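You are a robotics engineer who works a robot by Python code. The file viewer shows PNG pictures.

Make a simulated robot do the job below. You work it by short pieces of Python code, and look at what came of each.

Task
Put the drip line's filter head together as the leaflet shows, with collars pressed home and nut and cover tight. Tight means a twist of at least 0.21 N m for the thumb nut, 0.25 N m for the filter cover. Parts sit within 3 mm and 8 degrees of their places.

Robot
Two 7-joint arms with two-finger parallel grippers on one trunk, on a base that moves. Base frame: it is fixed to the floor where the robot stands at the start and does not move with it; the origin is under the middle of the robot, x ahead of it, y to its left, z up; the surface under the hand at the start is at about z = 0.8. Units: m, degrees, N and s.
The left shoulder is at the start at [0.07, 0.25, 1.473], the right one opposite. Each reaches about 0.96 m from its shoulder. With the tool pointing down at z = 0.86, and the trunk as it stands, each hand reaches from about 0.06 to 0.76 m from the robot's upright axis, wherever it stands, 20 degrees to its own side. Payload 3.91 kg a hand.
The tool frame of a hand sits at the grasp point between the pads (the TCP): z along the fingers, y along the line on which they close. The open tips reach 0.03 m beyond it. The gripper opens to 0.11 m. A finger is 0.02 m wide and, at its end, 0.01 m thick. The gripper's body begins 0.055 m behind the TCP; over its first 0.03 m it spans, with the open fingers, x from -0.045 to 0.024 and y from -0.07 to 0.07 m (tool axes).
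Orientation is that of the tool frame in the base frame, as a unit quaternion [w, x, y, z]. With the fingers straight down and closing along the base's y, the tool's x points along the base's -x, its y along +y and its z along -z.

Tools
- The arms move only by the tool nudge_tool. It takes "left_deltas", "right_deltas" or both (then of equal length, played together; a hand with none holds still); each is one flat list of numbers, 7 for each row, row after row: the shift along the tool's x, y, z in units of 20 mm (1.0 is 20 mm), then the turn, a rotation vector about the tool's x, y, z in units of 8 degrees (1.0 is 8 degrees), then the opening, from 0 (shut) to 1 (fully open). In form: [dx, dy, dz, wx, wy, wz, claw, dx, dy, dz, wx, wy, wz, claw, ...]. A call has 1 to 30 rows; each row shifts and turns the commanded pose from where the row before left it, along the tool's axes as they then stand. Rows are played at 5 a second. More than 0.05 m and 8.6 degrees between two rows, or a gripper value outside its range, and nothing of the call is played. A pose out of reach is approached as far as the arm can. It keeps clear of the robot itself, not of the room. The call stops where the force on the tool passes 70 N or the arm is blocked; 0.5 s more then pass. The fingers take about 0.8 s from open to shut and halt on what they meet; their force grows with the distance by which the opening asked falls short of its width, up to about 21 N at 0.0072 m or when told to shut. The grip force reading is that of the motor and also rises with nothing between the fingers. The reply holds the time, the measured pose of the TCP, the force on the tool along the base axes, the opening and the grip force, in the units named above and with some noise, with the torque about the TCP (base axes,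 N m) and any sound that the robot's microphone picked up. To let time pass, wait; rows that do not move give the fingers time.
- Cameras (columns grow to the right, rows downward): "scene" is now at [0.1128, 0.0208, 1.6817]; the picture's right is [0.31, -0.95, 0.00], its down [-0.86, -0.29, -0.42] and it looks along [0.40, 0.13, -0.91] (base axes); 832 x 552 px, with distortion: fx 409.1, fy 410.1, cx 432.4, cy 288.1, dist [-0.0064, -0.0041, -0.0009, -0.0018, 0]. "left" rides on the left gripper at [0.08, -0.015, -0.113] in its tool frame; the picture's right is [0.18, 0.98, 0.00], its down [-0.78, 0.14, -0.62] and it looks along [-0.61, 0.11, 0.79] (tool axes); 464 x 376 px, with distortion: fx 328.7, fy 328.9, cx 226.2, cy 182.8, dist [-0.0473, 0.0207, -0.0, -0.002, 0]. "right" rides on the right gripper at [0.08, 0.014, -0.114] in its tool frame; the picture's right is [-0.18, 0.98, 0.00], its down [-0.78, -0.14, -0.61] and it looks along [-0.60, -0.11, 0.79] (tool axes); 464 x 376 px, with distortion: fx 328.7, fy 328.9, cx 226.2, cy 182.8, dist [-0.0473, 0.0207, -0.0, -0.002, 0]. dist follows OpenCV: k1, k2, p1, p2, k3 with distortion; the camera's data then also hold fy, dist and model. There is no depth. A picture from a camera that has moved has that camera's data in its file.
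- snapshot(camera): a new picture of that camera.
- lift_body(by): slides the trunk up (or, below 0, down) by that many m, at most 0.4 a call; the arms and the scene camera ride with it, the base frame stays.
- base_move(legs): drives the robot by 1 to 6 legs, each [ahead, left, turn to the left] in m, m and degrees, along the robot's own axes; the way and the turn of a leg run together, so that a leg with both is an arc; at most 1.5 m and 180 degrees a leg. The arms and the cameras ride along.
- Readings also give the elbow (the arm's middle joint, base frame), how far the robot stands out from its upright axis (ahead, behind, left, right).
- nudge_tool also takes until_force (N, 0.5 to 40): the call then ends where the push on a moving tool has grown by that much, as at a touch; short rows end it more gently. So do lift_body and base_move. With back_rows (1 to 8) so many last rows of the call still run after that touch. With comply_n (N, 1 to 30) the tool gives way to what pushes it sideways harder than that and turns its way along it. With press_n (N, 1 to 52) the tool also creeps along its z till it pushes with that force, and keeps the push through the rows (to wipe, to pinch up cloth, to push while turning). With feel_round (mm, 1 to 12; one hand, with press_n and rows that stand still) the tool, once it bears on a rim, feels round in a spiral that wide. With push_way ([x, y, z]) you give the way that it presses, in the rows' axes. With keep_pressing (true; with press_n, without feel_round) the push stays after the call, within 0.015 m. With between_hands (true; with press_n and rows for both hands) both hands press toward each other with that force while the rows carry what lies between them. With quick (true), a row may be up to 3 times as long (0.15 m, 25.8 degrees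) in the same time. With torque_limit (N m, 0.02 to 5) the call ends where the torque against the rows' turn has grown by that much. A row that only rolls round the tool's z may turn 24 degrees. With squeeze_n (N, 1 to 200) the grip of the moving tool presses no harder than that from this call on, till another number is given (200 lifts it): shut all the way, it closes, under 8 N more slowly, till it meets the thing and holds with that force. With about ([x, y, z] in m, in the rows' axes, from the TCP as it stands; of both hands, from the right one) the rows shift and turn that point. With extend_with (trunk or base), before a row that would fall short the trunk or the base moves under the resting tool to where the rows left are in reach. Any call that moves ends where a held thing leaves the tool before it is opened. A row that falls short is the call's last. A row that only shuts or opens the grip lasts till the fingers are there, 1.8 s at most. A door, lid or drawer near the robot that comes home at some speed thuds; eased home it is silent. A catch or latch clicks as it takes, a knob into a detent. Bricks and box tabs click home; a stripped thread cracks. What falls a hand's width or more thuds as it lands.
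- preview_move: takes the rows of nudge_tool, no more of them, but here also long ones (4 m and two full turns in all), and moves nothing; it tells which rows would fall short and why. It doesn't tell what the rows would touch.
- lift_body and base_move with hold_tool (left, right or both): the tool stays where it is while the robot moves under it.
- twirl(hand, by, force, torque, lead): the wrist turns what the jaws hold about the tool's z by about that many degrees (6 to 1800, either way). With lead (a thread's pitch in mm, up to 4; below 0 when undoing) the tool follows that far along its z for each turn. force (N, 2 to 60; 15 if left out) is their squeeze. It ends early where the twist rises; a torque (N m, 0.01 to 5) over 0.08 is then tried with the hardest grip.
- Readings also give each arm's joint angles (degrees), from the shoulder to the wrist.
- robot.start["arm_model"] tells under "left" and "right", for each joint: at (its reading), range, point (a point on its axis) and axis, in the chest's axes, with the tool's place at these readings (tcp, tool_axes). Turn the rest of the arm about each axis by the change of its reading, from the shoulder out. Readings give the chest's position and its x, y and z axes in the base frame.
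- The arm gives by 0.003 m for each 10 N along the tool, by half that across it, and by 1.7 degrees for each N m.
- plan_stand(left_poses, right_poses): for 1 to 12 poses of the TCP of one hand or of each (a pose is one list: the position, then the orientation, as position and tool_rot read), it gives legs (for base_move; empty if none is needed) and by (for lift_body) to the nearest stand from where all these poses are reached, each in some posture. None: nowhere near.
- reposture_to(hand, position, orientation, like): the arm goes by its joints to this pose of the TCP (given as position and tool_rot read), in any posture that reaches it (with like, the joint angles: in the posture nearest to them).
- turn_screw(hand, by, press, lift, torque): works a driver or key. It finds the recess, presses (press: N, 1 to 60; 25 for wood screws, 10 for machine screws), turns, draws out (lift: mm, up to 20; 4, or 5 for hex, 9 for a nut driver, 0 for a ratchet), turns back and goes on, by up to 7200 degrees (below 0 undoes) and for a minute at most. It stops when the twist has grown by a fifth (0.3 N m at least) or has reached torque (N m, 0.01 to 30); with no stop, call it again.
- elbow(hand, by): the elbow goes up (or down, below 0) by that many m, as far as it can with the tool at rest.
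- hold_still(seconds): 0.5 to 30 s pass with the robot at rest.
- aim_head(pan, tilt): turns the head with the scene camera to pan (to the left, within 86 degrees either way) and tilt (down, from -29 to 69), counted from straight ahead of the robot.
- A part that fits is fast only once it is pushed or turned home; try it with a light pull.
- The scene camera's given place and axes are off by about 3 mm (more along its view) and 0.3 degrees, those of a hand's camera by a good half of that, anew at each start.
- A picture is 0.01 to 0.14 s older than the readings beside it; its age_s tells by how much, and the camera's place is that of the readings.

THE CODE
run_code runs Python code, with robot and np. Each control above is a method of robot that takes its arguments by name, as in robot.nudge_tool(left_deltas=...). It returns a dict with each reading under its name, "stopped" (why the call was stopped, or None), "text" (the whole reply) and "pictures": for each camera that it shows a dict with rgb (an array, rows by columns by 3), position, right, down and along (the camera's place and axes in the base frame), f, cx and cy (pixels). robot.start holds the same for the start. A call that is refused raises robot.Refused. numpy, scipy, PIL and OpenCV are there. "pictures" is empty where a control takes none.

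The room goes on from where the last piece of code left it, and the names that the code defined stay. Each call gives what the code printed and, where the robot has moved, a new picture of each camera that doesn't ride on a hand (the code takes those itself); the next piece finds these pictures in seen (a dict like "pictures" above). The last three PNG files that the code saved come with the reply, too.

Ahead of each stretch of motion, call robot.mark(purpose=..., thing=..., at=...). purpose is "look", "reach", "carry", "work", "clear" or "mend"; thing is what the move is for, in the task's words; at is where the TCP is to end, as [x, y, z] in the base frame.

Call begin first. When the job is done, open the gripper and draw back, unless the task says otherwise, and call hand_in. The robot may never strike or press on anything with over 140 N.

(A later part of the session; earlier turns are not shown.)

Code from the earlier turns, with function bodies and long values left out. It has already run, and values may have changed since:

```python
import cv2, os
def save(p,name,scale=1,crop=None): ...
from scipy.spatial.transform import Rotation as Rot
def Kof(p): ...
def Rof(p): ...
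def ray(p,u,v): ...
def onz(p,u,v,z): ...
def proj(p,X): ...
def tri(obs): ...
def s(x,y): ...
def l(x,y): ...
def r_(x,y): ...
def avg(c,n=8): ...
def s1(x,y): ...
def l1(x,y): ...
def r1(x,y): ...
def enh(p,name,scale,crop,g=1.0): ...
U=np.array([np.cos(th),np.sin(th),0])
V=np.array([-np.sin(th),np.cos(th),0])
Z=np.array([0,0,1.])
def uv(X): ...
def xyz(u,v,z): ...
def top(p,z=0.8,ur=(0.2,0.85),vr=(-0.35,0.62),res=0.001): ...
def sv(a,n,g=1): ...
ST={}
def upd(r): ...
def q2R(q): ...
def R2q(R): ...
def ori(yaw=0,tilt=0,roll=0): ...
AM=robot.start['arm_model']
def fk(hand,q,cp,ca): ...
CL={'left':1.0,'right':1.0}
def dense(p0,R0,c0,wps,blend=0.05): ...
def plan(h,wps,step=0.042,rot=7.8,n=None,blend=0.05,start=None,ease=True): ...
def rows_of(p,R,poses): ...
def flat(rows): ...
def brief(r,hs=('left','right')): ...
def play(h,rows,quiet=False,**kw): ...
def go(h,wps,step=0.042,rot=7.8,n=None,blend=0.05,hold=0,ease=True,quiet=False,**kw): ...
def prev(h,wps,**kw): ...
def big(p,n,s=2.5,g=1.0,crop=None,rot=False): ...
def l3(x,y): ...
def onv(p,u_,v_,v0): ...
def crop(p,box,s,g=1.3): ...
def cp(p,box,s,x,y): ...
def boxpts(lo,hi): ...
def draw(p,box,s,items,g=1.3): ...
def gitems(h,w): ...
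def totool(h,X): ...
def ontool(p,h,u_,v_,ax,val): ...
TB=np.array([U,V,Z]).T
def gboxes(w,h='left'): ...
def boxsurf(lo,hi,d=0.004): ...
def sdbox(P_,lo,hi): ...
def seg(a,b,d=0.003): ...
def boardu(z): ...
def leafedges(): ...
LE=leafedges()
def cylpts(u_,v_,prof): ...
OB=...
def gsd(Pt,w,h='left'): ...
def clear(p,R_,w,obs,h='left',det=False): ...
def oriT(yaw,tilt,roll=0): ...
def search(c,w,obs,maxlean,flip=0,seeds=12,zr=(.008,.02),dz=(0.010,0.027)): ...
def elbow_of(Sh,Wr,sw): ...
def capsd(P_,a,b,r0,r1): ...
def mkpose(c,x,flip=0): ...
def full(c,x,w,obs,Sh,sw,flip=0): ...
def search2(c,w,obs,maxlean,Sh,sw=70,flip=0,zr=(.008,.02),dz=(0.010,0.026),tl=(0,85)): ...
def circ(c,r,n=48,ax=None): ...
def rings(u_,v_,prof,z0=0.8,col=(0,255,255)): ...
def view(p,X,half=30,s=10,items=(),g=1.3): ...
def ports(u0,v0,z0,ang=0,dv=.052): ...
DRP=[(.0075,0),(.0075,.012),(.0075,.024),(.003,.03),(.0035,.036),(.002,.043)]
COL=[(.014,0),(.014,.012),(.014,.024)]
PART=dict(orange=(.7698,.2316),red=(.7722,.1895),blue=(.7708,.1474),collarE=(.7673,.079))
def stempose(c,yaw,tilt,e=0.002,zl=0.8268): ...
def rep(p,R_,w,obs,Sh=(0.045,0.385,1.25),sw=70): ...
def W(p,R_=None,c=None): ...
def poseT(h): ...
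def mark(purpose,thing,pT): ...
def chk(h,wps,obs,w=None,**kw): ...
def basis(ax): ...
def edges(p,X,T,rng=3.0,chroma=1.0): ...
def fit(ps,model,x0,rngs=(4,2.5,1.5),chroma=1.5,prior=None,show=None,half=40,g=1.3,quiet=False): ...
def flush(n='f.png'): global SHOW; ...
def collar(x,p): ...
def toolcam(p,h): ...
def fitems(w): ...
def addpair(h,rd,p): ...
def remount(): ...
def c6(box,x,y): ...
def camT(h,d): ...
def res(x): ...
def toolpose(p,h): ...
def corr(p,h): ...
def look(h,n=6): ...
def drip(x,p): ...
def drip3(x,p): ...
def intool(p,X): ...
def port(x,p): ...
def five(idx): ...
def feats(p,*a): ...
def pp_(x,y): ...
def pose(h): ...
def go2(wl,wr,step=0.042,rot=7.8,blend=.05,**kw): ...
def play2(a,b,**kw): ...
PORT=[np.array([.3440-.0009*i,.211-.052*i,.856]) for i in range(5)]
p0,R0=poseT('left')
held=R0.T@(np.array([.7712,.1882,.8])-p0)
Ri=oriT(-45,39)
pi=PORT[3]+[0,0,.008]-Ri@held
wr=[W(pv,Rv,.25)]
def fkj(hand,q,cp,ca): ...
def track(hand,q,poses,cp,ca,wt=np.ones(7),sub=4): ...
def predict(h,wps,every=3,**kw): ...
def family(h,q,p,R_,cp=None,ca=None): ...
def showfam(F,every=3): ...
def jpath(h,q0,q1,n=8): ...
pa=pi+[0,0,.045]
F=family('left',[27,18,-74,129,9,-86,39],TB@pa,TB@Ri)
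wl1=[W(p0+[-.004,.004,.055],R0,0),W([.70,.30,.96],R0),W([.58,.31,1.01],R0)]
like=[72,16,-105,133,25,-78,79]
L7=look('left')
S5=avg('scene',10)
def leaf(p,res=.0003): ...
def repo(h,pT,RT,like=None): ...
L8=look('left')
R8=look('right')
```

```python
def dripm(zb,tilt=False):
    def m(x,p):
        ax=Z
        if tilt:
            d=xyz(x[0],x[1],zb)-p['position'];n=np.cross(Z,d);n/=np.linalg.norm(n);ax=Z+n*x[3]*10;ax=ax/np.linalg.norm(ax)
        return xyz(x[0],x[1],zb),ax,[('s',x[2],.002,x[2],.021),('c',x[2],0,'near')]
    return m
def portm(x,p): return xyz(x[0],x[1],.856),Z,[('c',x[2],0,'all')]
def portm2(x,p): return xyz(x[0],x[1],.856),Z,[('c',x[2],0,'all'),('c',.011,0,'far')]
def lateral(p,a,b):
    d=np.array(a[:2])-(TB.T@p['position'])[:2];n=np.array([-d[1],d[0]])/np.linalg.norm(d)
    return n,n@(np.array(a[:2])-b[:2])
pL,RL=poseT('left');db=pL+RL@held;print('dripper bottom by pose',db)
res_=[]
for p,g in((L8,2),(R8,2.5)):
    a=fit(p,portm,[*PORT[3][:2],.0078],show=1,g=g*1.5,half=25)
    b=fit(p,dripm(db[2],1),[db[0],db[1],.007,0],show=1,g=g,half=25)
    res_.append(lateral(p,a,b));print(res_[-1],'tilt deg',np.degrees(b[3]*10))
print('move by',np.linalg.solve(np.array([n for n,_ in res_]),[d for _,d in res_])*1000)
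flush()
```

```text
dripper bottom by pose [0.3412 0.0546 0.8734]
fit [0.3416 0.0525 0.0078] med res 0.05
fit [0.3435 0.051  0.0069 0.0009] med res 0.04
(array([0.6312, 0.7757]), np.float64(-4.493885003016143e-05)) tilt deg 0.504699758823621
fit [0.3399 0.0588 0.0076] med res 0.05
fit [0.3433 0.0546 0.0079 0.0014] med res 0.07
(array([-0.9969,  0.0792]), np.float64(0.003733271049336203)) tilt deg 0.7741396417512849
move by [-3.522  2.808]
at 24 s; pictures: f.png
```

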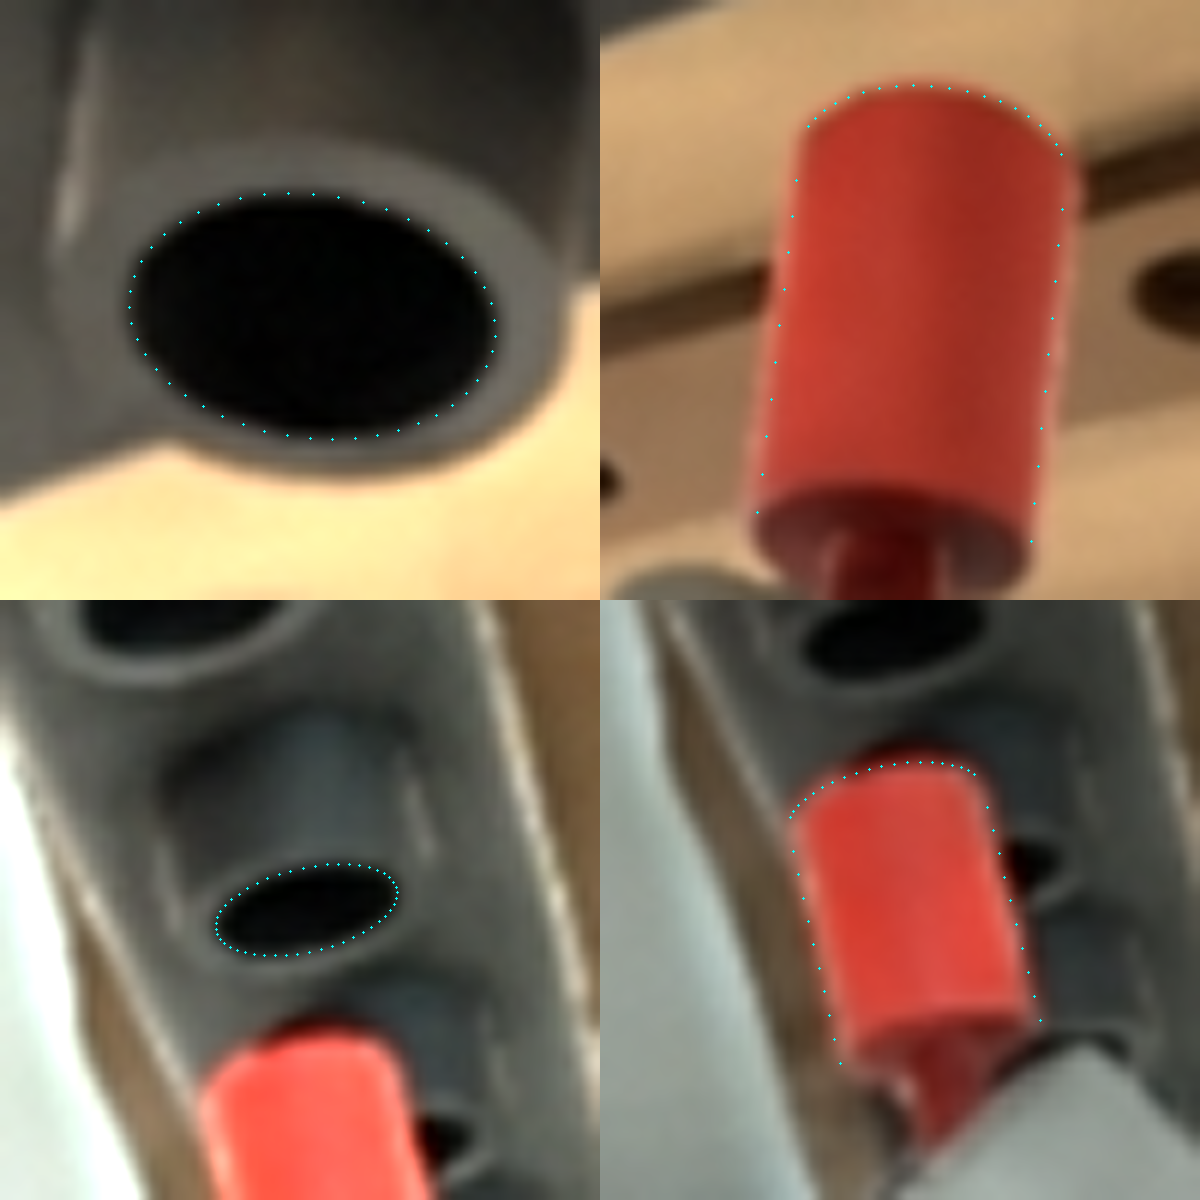

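```python
def shift(h,d,n=None,step=.01,claw=None,**kw):
    "relative straight move, table axes"
    p,R_=pose(h);d=np.array(d,float);n=n or max(1,int(np.ceil(np.linalg.norm(d)/step)))
    c0=CL[h];c1=c0 if claw is None else claw
    rows=[list(R_.T@(TB@d)/n/.02)+[0,0,0,c0+(c1-c0)*(i+1)/n] for i in range(n)]
    rows+=[[0]*6+[c1]]*kw.pop('hold',0)
    return play(h,rows,**kw)
PZ=.858
def portm(x,p): return xyz(x[0],x[1],PZ),Z,[('c',x[2],0,'all')]
def portn(x,p): return xyz(x[0],x[1],PZ),Z,[('c',.0078,0,(-110,110))]
r=shift('left',[-.0035,.0028,-.010],n=2)
PORT=[np.array([.3422-.00095*i,.2106-.052*i,PZ]) for i in range(5)]
L9=look('left');R9=look('right')
res_=[]
for p,g in((L9,2),(R9,2.5)):
    a=fit(p,portn,PORT[3][:2],show=1,g=g*1.5,half=25)
    b=fit(p,dripm(.8634),[*PORT[3][:2],.007],show=1,g=g,half=25)
    res_.append(lateral(p,a,b));print(res_[-1])
print('move by',np.linalg.solve(np.array([n for n,_ in res_]),[d for _,d in res_])*1000)
flush()
```

```text
t=25.1 stopped=None
 left uvz=[0.3288 0.0658 0.9194] tilt=39.0 F=[-0.6, 0.0, -0.1] T=[0.02, -0.04, 0.01] w=0.0061 g=20.9 q=[64.1, 17.5, -106.4, 129.8, 17.8, -77.2, 76.0]
  | left joints allow a turn about the tool's z of: [160.0, -180.0]
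fit [0.3385 0.0551] med res 0.07
fit [0.3389 0.0557 0.0069] med res 0.05
(array([0.6352, 0.7724]), np.float64(-0.0007341279016862221))
fit [0.3395 0.0561] med res 0.12
fit [0.34   0.0578 0.0078] med res 0.07
(array([-0.9967,  0.0807]), np.float64(0.0003369510380126362))
move by [-0.3891 -0.6305]
at 25 s; pictures: scene, f.png
```

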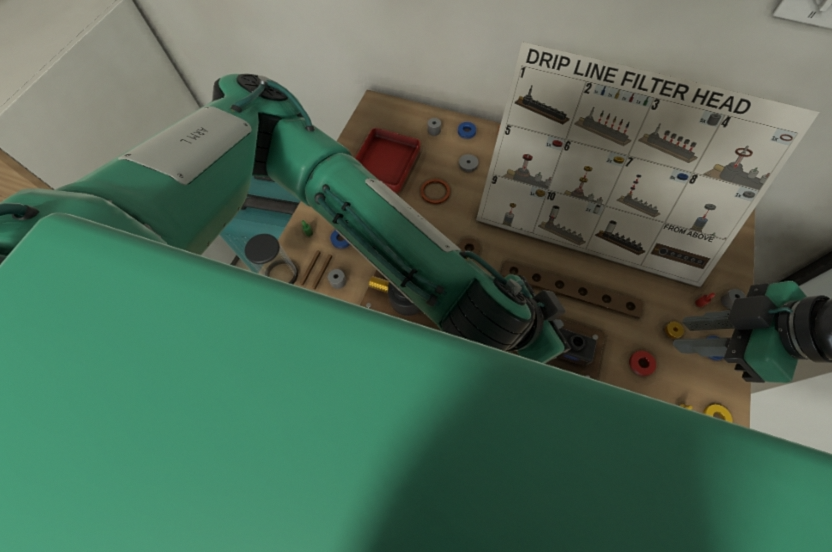

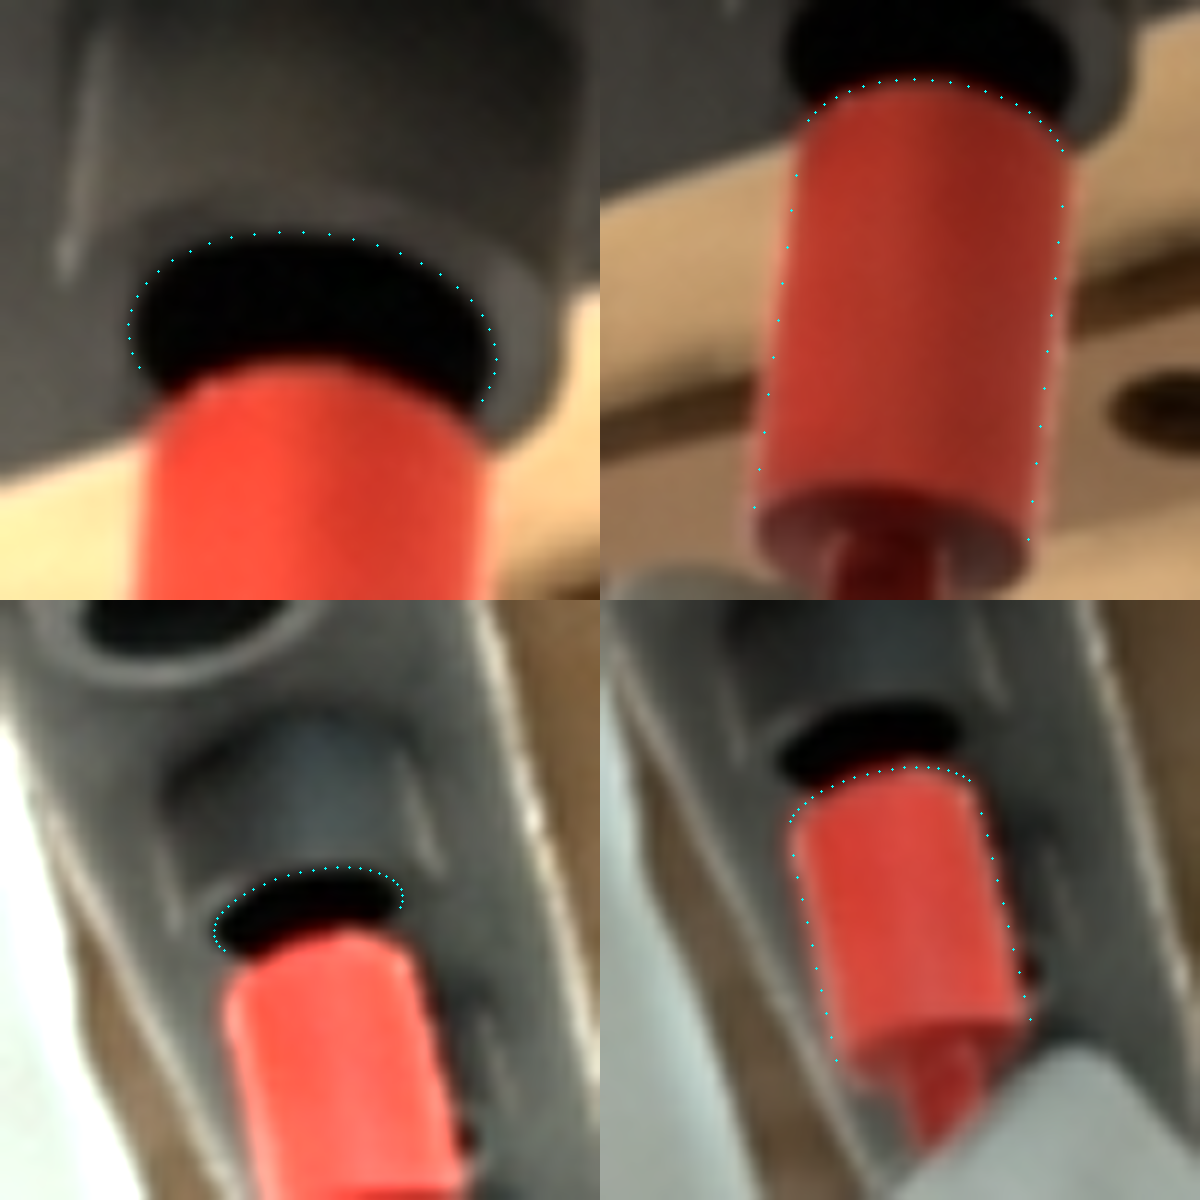

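```python
def steps(h,ds,claws=None,**kw):
    "relative rows in table axes"
    p,R_=pose(h);rows=[list(R_.T@(TB@np.array(d,float))/.02)+[0,0,0,CL[h] if claws is None else claws[i]] for i,d in enumerate(ds)]
    return play(h,rows,**kw)
r=steps('left',[[-.0003,-.0005,-.002]]+[[0,0,-.003]]*9,until_force=4)
L10=look('left');R10=look('right')
sv(np.hstack([crop(L10,(160,0,320,200),4,1.8),crop(R10,(270,90,370,215),6.4,2.2)]),'a.png')
```

```text
t=27.2 stopped=stopped in row 8 (left hand): the force on the tool changed by as much as was asked; the commanded pose now lies on the row's line, as far along as the tool got
 left uvz=[0.3283 0.0655 0.9022] tilt=39.0 F=[0.7, 0.3, 0.3] T=[-0.03, 0.0, 0.0] w=0.0061 g=21.7 q=[62.9, 17.5, -107.9, 128.0, 15.8, -75.6, 76.3]
  | left joints allow a turn about the tool's z of: [150.0, -180.0]
  | stopped in row 8 (left hand): the force on the tool changed by as much as was asked; the commanded pose now lies on the row's line, as far along as the tool got
at 27 s; pictures: scene, a.png
```

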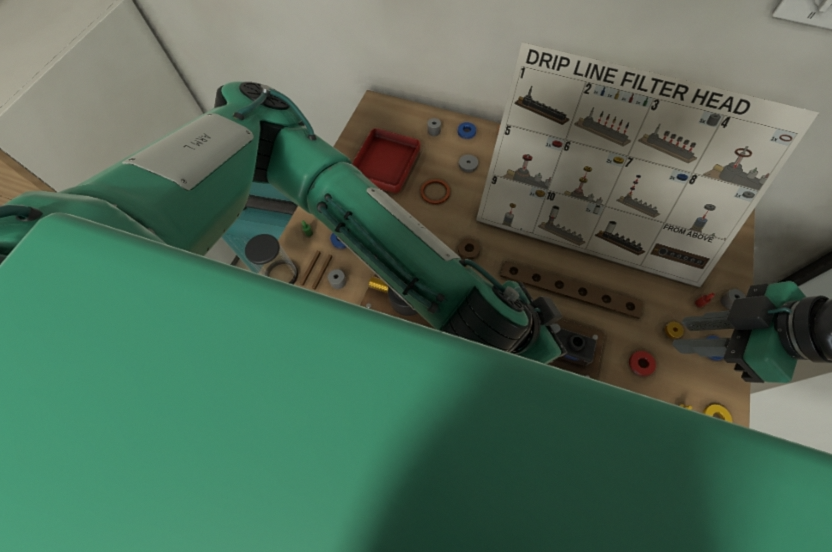

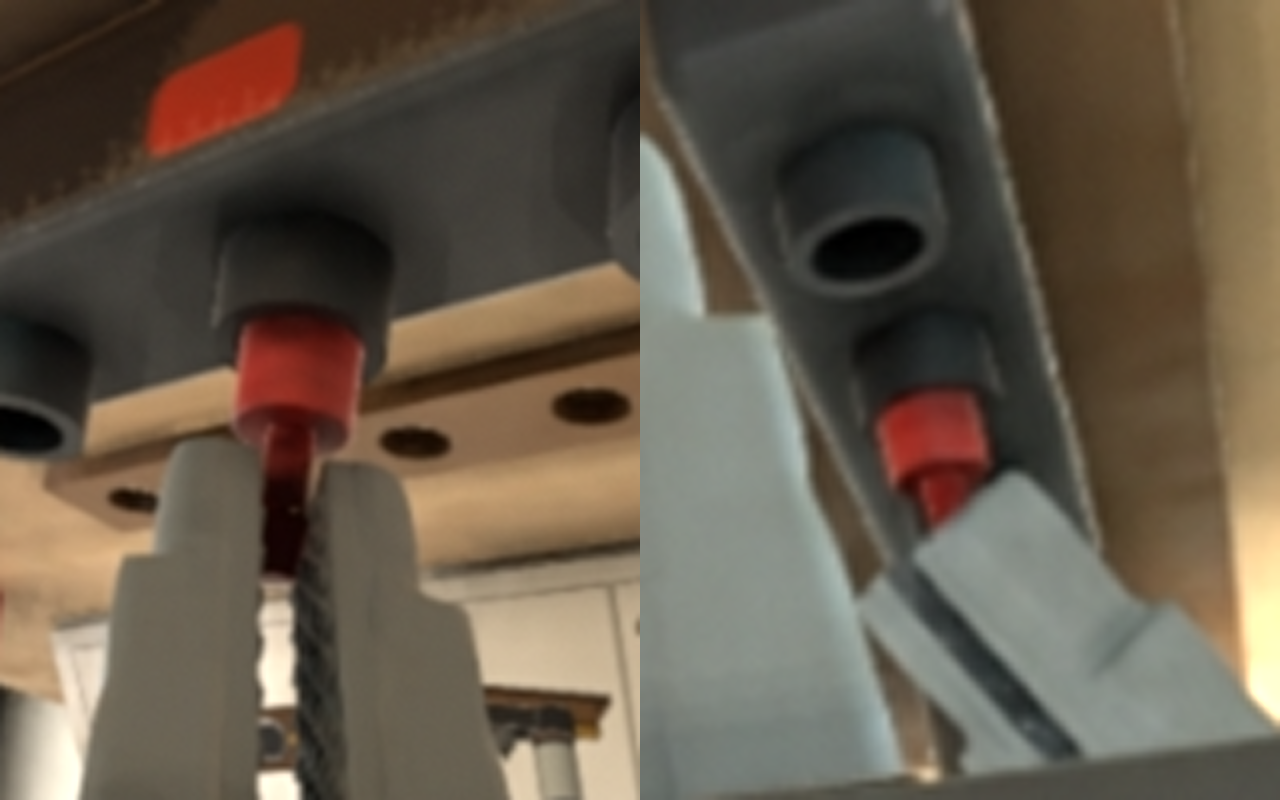

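```python
PART['blue']=(.7722,.1445);OB['blue']=cylpts(*PART['blue'],DRP);PART['collarE']=(.768,.076);OB['collarE']=cylpts(*PART['collarE'],COL)
pg,Rg=stempose(PART['blue'],-59,50,e=.001)
pre=pg-0.022*Rg[:,2]+[0,0,0.018]
p0,R0=poseT('left')
wl=[W(p0+[-.004,.004,.045],R0,.2),W([.50,.25,1.0],oriT(-55,44)),W([.68,.30,.965],Rg),W(pre+[-.012,.04,.03],Rg),W(pre,Rg,.2)]
CL['left']=.2
chk('left',wl+[W(pg)],['orange','collarE','bdisc','plate','collarC'])
o=predict('left',wl+[W(pg)],every=2)
print('forearm',min(capsd(LE,pts[5],pts[3],.038,.055).min() for q,pts in o))
prev('left',wl+[W(pg)]);CL['left']=0
```

```text
clearance {'wall': 14.9, 'table': 26.8, 'leaf': 17.4, 'orange': 28.1, 'collarE': 38.7, 'plate': 33.2}
0 [  65.   18. -106.  130.   19.  -77.   76.] elbow [0.391 0.491 1.094] wrist [0.242 0.152 1.072]
2 [  71.   29. -104.  134.   25.  -68.   70.] elbow [0.384 0.56  1.144] wrist [0.285 0.205 1.105]
4 [  78.   41. -105.  132.   32.  -52.   59.] elbow [0.351 0.632 1.193] wrist [0.343 0.269 1.119]
6 [  86.   49. -109.  126.   45.  -37.   43.] elbow [0.316 0.677 1.238] wrist [0.402 0.333 1.131]
8 [  93.   50. -116.  114.   64.  -23.   23.] elbow [0.316 0.679 1.269] wrist [0.474 0.377 1.123]
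10 [  92.   45. -118.   99.  101.  -16.  -16.] elbow [0.337 0.658 1.267] wrist [0.551 0.405 1.102]
12 [  80.   39. -104.   81.  116.  -23.  -38.] elbow [0.36  0.623 1.205] wrist [0.623 0.398 1.072]
14 [  75.   28. -100.   67.  118.  -24.  -42.] elbow [0.395 0.554 1.169] wrist [0.666 0.339 1.037]
16 [ 70.  18. -97.  55. 120. -25. -49.] elbow [0.406 0.492 1.129] wrist [0.684 0.291 0.99 ]
17 [ 68.  16. -95.  51. 120. -26. -52.] elbow [0.405 0.477 1.117] wrist [0.688 0.284 0.976]
forearm 0.03852431125367111
18 rows: every row is in reach
at 27 s; pictures: scene
```

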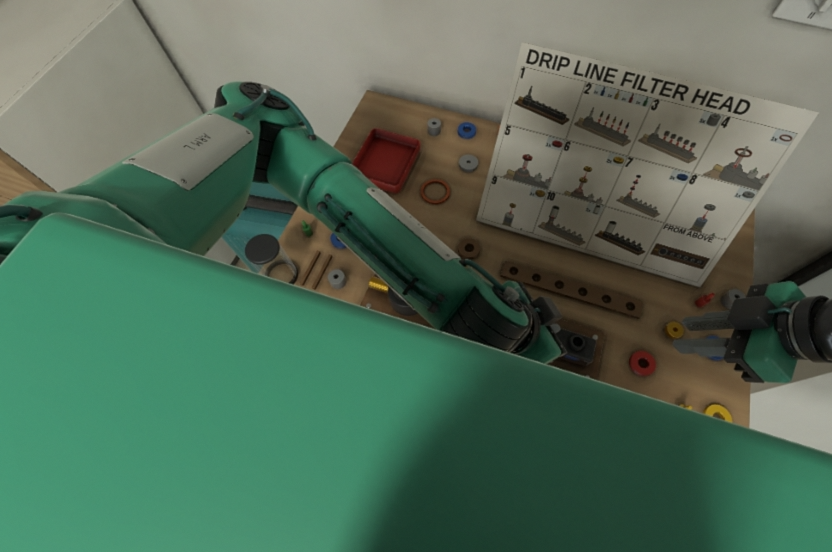

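```python
mark('clear','red dripper',p0+[-.004,.004,.045])
r=play('left',[[0,0,0,0,0,0,.2]],quiet=True)
mark('reach','blue dripper behind the leaflet',pg)
r=go('left',wl,step=.04)
L11=look('left');R11=look('right')
def drip(x,p): return xyz(x[0],x[1],.8),Z,[('s',x[2],.003,x[2],.021),('c',x[2],0,'near'),('s',.0028,.029,.0028,.031)]
xb=fit(L11,drip,[*PART['blue'],.007],rngs=(6,3,1.5),show=1,g=2)
xc=fit(L11,collar,[*PART['collarE'],.014,.0225,.004],rngs=(6,3,1.5),show=1,g=2)
flush();big(L11,'l.png',3,1.5,(0,0,464,250))
big(R11,'r.png',6,2.2,(260,80,380,215))
```

```text
t=32.5 stopped=None
 left uvz=[0.7551 0.1757 0.8861] tilt=50.0 F=[0.1, 0.2, 0.0] T=[0.0, -0.02, 0.01] w=0.0221 g=0.0 q=[71.8, 21.2, -97.6, 60.1, 115.6, -24.4, -42.6]
  | left joints allow a turn about the tool's z of: [130.0, -240.0]
fit [0.7726 0.1445 0.0071] med res 0.05
fit [0.7684 0.0746 0.0141 0.0226 0.0039] med res 0.11
at 33 s; pictures: scene, f.png, l.png, r.png
```

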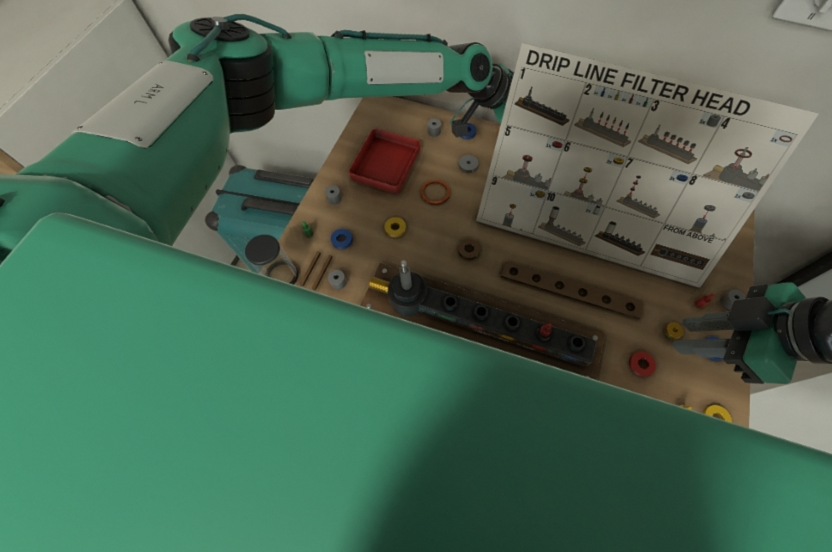

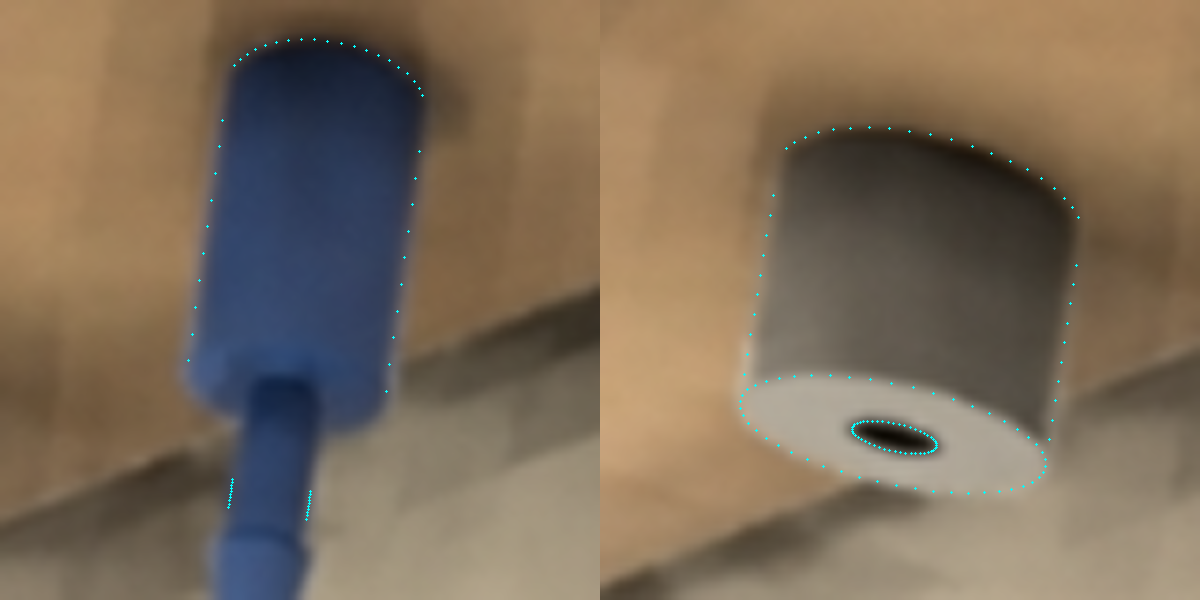

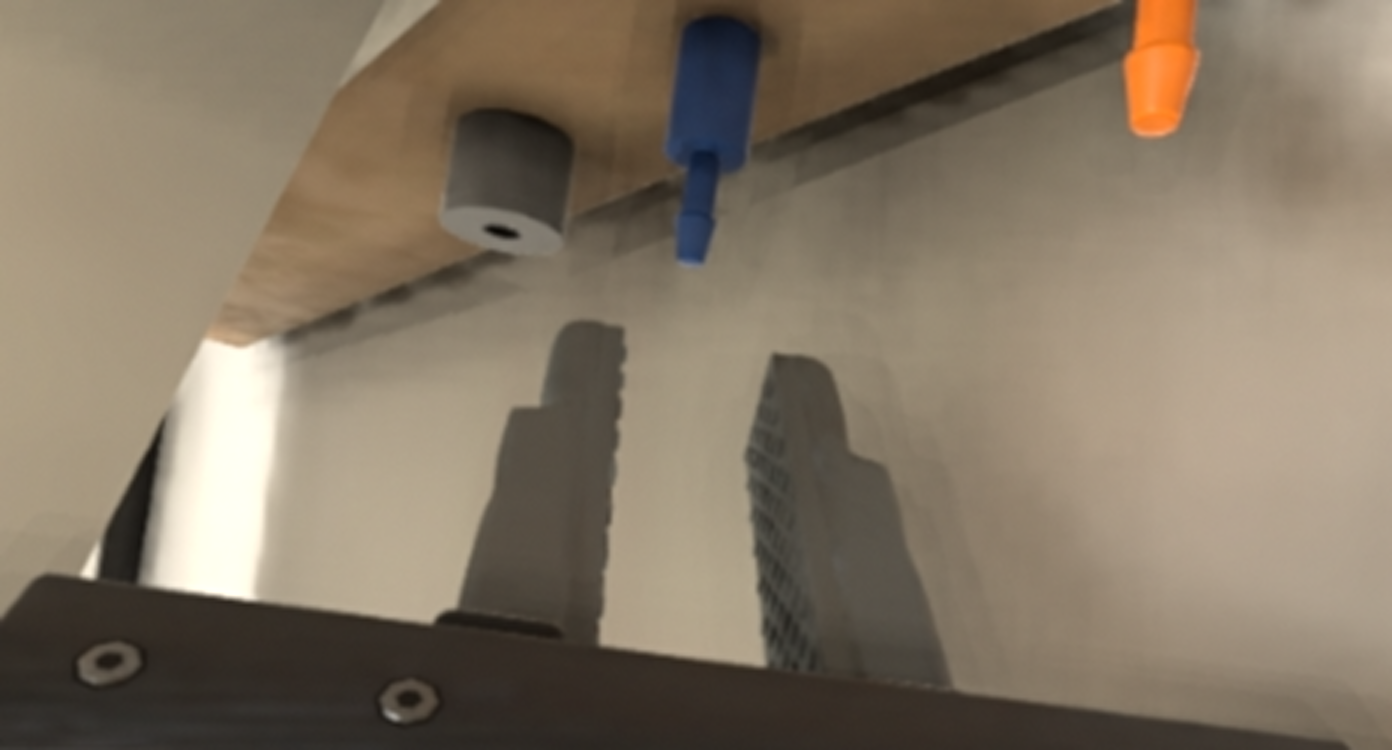

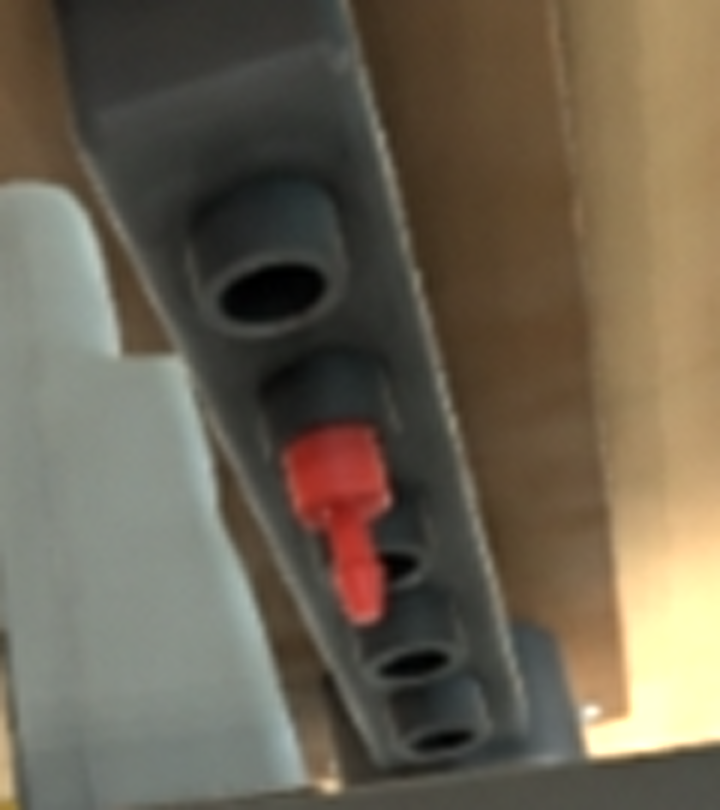

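```python
def gofrom(view,wps,step=.012,rot=7.8,blend=.02,extra=[],n=None,**kw):
    h=view['h'];rows,_=plan(h,wps,step,rot,n=n,blend=blend,start=(view['tp'],view['tR']))
    return play(h,rows+extra,**kw)
pg,Rg=stempose(xb[:2],-59,50,e=.001,zl=.8258)
r=gofrom(L11,[W(pg,Rg,.2)],until_force=5)
assert not r['stopped']
r=play('left',[[0,0,0,0,0,0,0]])
L12=look('left');big(L12,'l.png',3,1.5,(0,0,464,250))
p0,R0=poseT('left');held=Rg.T@(np.array([*xb[:2],.8])-pg);print(p0,pg,held)
```

```text
t=34.5 stopped=None
 left uvz=[0.7629 0.1578 0.8522] tilt=50.0 F=[0.1, -1.1, -0.7] T=[-0.02, -0.01, 0.0] w=0.0221 g=0.0 q=[67.4, 16.5, -93.9, 52.5, 116.0, -25.2, -48.3]
  | left joints allow a turn about the tool's z of: [120.0, -240.0]
t=35.0 stopped=None
 left uvz=[0.7613 0.1579 0.8525] tilt=49.8 F=[0.3, 0.7, -1.1] T=[0.03, 0.02, -0.01] w=0.0063 g=20.8 q=[67.5, 16.5, -94.1, 52.7, 115.9, -25.1, -48.0]
  | left_mean force: [-0.04, 0.03, -0.26]
  | right_mean force: [0.05, 0.14, 0.21]
  | left joints allow a turn about the tool's z of: [120.0, -240.0]
[0.7613 0.1579 0.8525] [0.7635 0.1596 0.8527] [ 0.0291 -0.      0.0473]
at 35 s; pictures: scene, l.png
```

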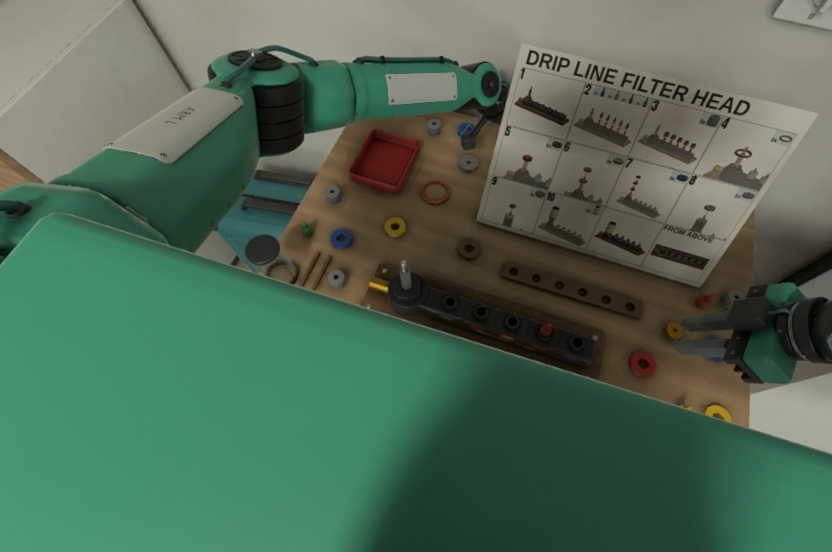

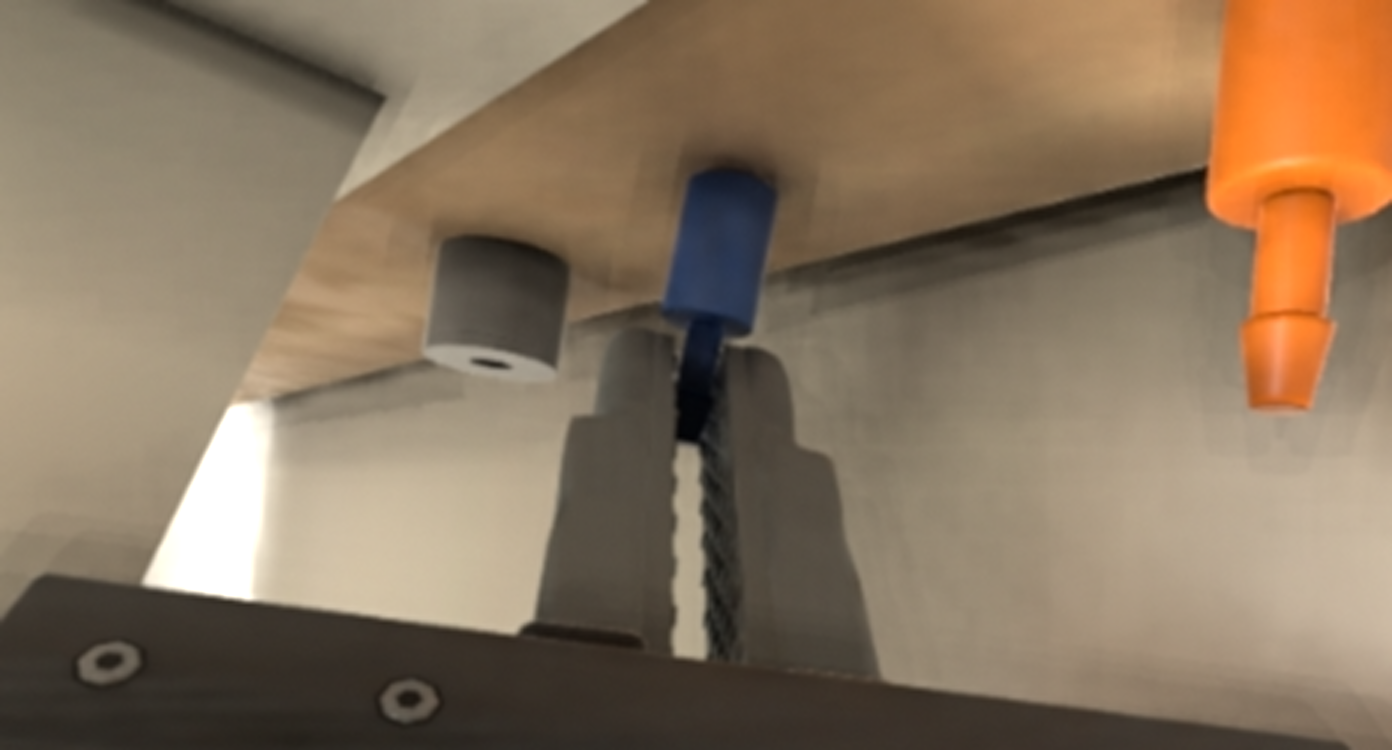

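```python
Ri=oriT(-50,50)
pi=PORT[4]+[0,0,.012]-Ri@held
wl=[W(p0+[-.006,.014,.05],R0,0),W([.69,.29,.955],R0),W([.55,.29,1.0],R0),W(pi+[.03,.04,.055],Ri),W(pi,Ri)]
chk('left',wl[:3],['orange','collarE','bdisc','plate','collarC'],w=.006)
o=predict('left',wl,every=2);prev('left',wl)
print('forearm',min(capsd(LE,pts[5],pts[3],.038,.055).min() for q,pts in o))
```

```text
clearance {'wall': 17.7, 'table': 33.0, 'leaf': 8.3, 'orange': 34.7, 'collarE': 45.2, 'plate': 39.8}
0 [ 69.  18. -95.  55. 116. -26. -46.] elbow [0.404 0.493 1.129] wrist [0.684 0.288 0.997]
2 [ 75.  30. -99.  71. 113. -24. -38.] elbow [0.387 0.567 1.173] wrist [0.654 0.343 1.046]
4 [  79.   42. -102.   85.  110.  -24.  -34.] elbow [0.348 0.637 1.204] wrist [0.608 0.405 1.077]
6 [  89.   50. -113.  102.   95.  -18.  -15.] elbow [0.315 0.678 1.252] wrist [0.53  0.414 1.105]
8 [  87.   54. -110.  117.   61.  -22.   21.] elbow [0.293 0.697 1.246] wrist [0.453 0.387 1.12 ]
10 [ 75.  49. -99. 126.  37. -36.  43.] elbow [0.31  0.673 1.189] wrist [0.393 0.32  1.114]
12 [ 67.  39. -95. 131.  24. -52.  55.] elbow [0.34  0.621 1.136] wrist [0.335 0.251 1.108]
14 [ 61.  26. -96. 132.  15. -67.  63.] elbow [0.363 0.543 1.084] wrist [0.277 0.183 1.1  ]
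16 [ 54.  18. -99. 127.   6. -71.  66.] elbow [0.355 0.488 1.037] wrist [0.24  0.137 1.057]
17 [  53.   16. -100.  126.    4.  -71.   67.] elbow [0.351 0.479 1.027] wrist [0.234 0.128 1.045]
18 rows: every row is in reach
forearm 0.03511274831609742
at 35 s; pictures: scene
```

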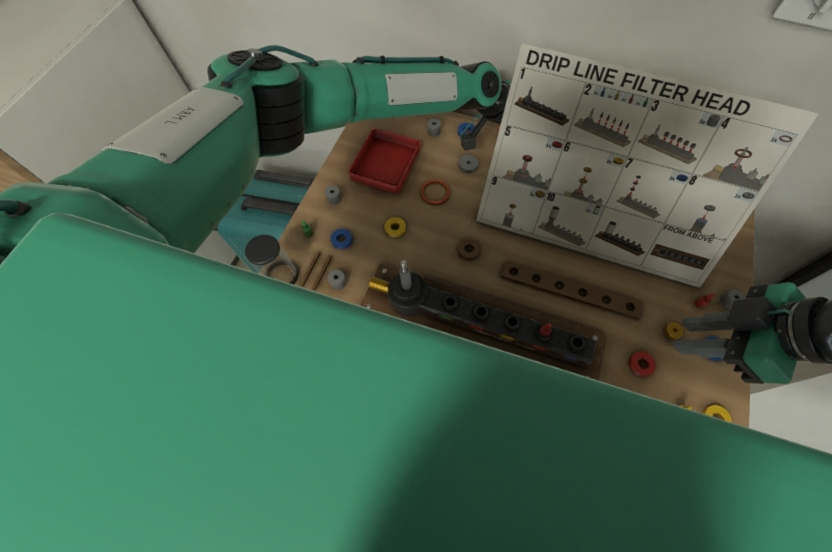

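```python
wl=[W(p0+[-.005,.016,.048],R0,0),W([.725,.30,.945],R0),W([.57,.32,1.005],R0)]
chk('left',wl,['orange','collarE','bdisc','plate','collarC'],w=.006)
o=predict('left',wl,every=20)
F=family('left',[53,16,-100,126,4,-71,67],TB@pi,TB@Ri)
like=min(F,key=lambda f:abs(f[1][3][2]-1.11)+(f[2]<5))[0];print(like);jpath('left',o[-1][0],like)
```

```text
clearance {'wall': 17.6, 'table': 33.0, 'leaf': 19.6, 'orange': 34.6, 'collarE': 45.5, 'plate': 39.7}
0 [ 69.  18. -95.  55. 116. -26. -46.] elbow [0.403 0.492 1.127] wrist [0.684 0.289 0.995]
9 [  89.   58. -110.  110.   93.  -21.  -14.] elbow [0.273 0.712 1.255] wrist [0.495 0.444 1.128]
[  66.9257   12.1475 -112.6561  125.5692    5.3471  -70.1302   82.8623]
tcp [0.57  0.32  1.005] tilt 50 elbow [0.273 0.712 1.255]
tcp [0.53  0.271 0.96 ] tilt 41 elbow [0.307 0.684 1.239]
tcp [0.492 0.23  0.923] tilt 34 elbow [0.337 0.653 1.22 ]
tcp [0.458 0.192 0.898] tilt 30 elbow [0.362 0.617 1.199]
tcp [0.427 0.152 0.884] tilt 29 elbow [0.382 0.579 1.176]
tcp [0.396 0.108 0.883] tilt 33 elbow [0.395 0.538 1.152]
tcp [0.364 0.062 0.895] tilt 40 elbow [0.402 0.496 1.127]
tcp [0.327 0.016 0.923] tilt 50 elbow [0.403 0.452 1.104]
at 35 s; pictures: none, as the robot has not moved
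```

```python
OB['spindle']=np.vstack([cylpts(.3445,.2875,[(.007,z) for z in np.arange(.07,.12,.01)]+[(.004,.13),(.004,.14)]),cylpts(.3445,.2875,[(.031,.05),(.024,.065)])])
OB['cover']=cylpts(.318,.526,[(.031,z) for z in np.arange(0,.115,.0125)])
OB['door']=np.vstack([seg((u_,-.346,.7),(u_,-.346,1.6),.01) for u_ in(.39,.43)]+[seg((.39,v_,.7),(.39,v_,1.6),.015) for v_ in np.arange(-.37,-.7,-.02)]+[seg((.325,-.40,z),(.325,-.55,z),.01) for z in(1.0,1.03,1.06)]+[seg((.325,-.40,z),(.39,-.40,z),.01) for z in(1.0,1.03,1.06)])
OB['leaf']=LE
def armclear(o,obs):
    m={}
    for q,pts in o:
        for k in obs:
            d=min(capsd(OB[k],pts[5],pts[3],.04,.06).min(),capsd(OB[k],pts[1],pts[3],.075,.07).min());m[k]=min(m.get(k,9),d)
    print('arm clearance',{k:round(float(v)*1000) for k,v in m.items()})
wl=[W(p0+[-.005,.016,.048],R0,0),W([.725,.30,.945],R0),W([.56,.31,1.0],R0),W(pi+[.03,.04,.055],Ri),W(pi,Ri)]
o=predict('left',wl+[W(pi-[0,0,.025])],every=20);armclear(o,['spindle','cover','leaf'])
OB['p4']=cylpts(*PORT[3][:2],[(.007,.069),(.0035,.08),(.0035,.088)])
chk('left',wl+[W(pi-[0,0,.025])],['orange','spindle','p4'],w=.006)
```

```text
0 [ 69.  18. -95.  55. 116. -26. -46.] elbow [0.403 0.492 1.128] wrist [0.684 0.289 0.996]
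19 [  50.   17. -101.  123.    1.  -69.   66.] elbow [0.338 0.483 1.013] wrist [0.234 0.128 1.02 ]
arm clearance {'spindle': 46, 'cover': 32, 'leaf': 34}
clearance {'wall': 17.6, 'table': 32.9, 'leaf': 19.5, 'orange': 34.6, 'spindle': 37.6, 'p4': 15.6}
at 35 s; pictures: none, as the robot has not moved
```

```python
mark('carry','blue dripper to its port',pi-[0,0,.024])
r=go('left',wl,step=.04)
La=look('left');Ra=look('right')
def stereo(views,port,db,showg=(2,2.5),pm=portm):
    res_=[];tl=[]
    for p,g in zip(views,showg):
        a=fit(p,pm,[*port[:2],.0078] if pm is portm else port[:2],show=1,g=g*1.5,half=25)
        b=fit(p,dripm(db[2],1),[db[0],db[1],.007,0],rngs=(6,3,1.5),show=1,g=g,half=25)
        res_.append(lateral(p,a,b));tl.append(b[3]*10);print(res_[-1],'tilt deg',np.degrees(b[3]*10))
    N=np.array([n for n,_ in res_]);mv=np.linalg.solve(N,[d for _,d in res_]);ln=np.linalg.solve(N,tl)
    print('move by',mv*1000,'lean',np.degrees(ln));flush();return mv,ln
pL,RL=poseT('left');db=pL+RL@held;print(db)
mv,ln=stereo([La,Ra],PORT[4],db)
sv(np.hstack([crop(La,(160,0,320,200),4,1.8),crop(Ra,(270,90,370,215),6.4,2.2)]),'a.png')
```

```text
t=40.1 stopped=None
 left uvz=[0.3283 0.017  0.9238] tilt=50.1 F=[0.1, -0.3, 0.0] T=[0.01, 0.01, 0.01] w=0.0063 g=21.0 q=[53.2, 16.0, -100.5, 126.1, 4.3, -71.8, 66.9]
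  | left joints allow a turn about the tool's z of: [160.0, -180.0]
[0.3395 0.0033 0.8711]
fit [0.3376 0.0037 0.0076] med res 0.05
fit [ 0.3419  0.0047  0.0073 -0.0047] med res 0.05
(array([0.7092, 0.7051]), np.float64(-0.0037902897215402846)) tilt deg -2.692478333258033
fit [0.3388 0.0036 0.0076] med res 0.03
fit [0.3407 0.0113 0.0078 0.0024] med res 0.04
(array([-0.9955,  0.0948]), np.float64(0.0011019768637704087)) tilt deg 1.384184553547827
move by [-1.4775 -3.8898] lean [-1.6008 -2.2087]
at 40 s; pictures: scene, f.png, a.png
```

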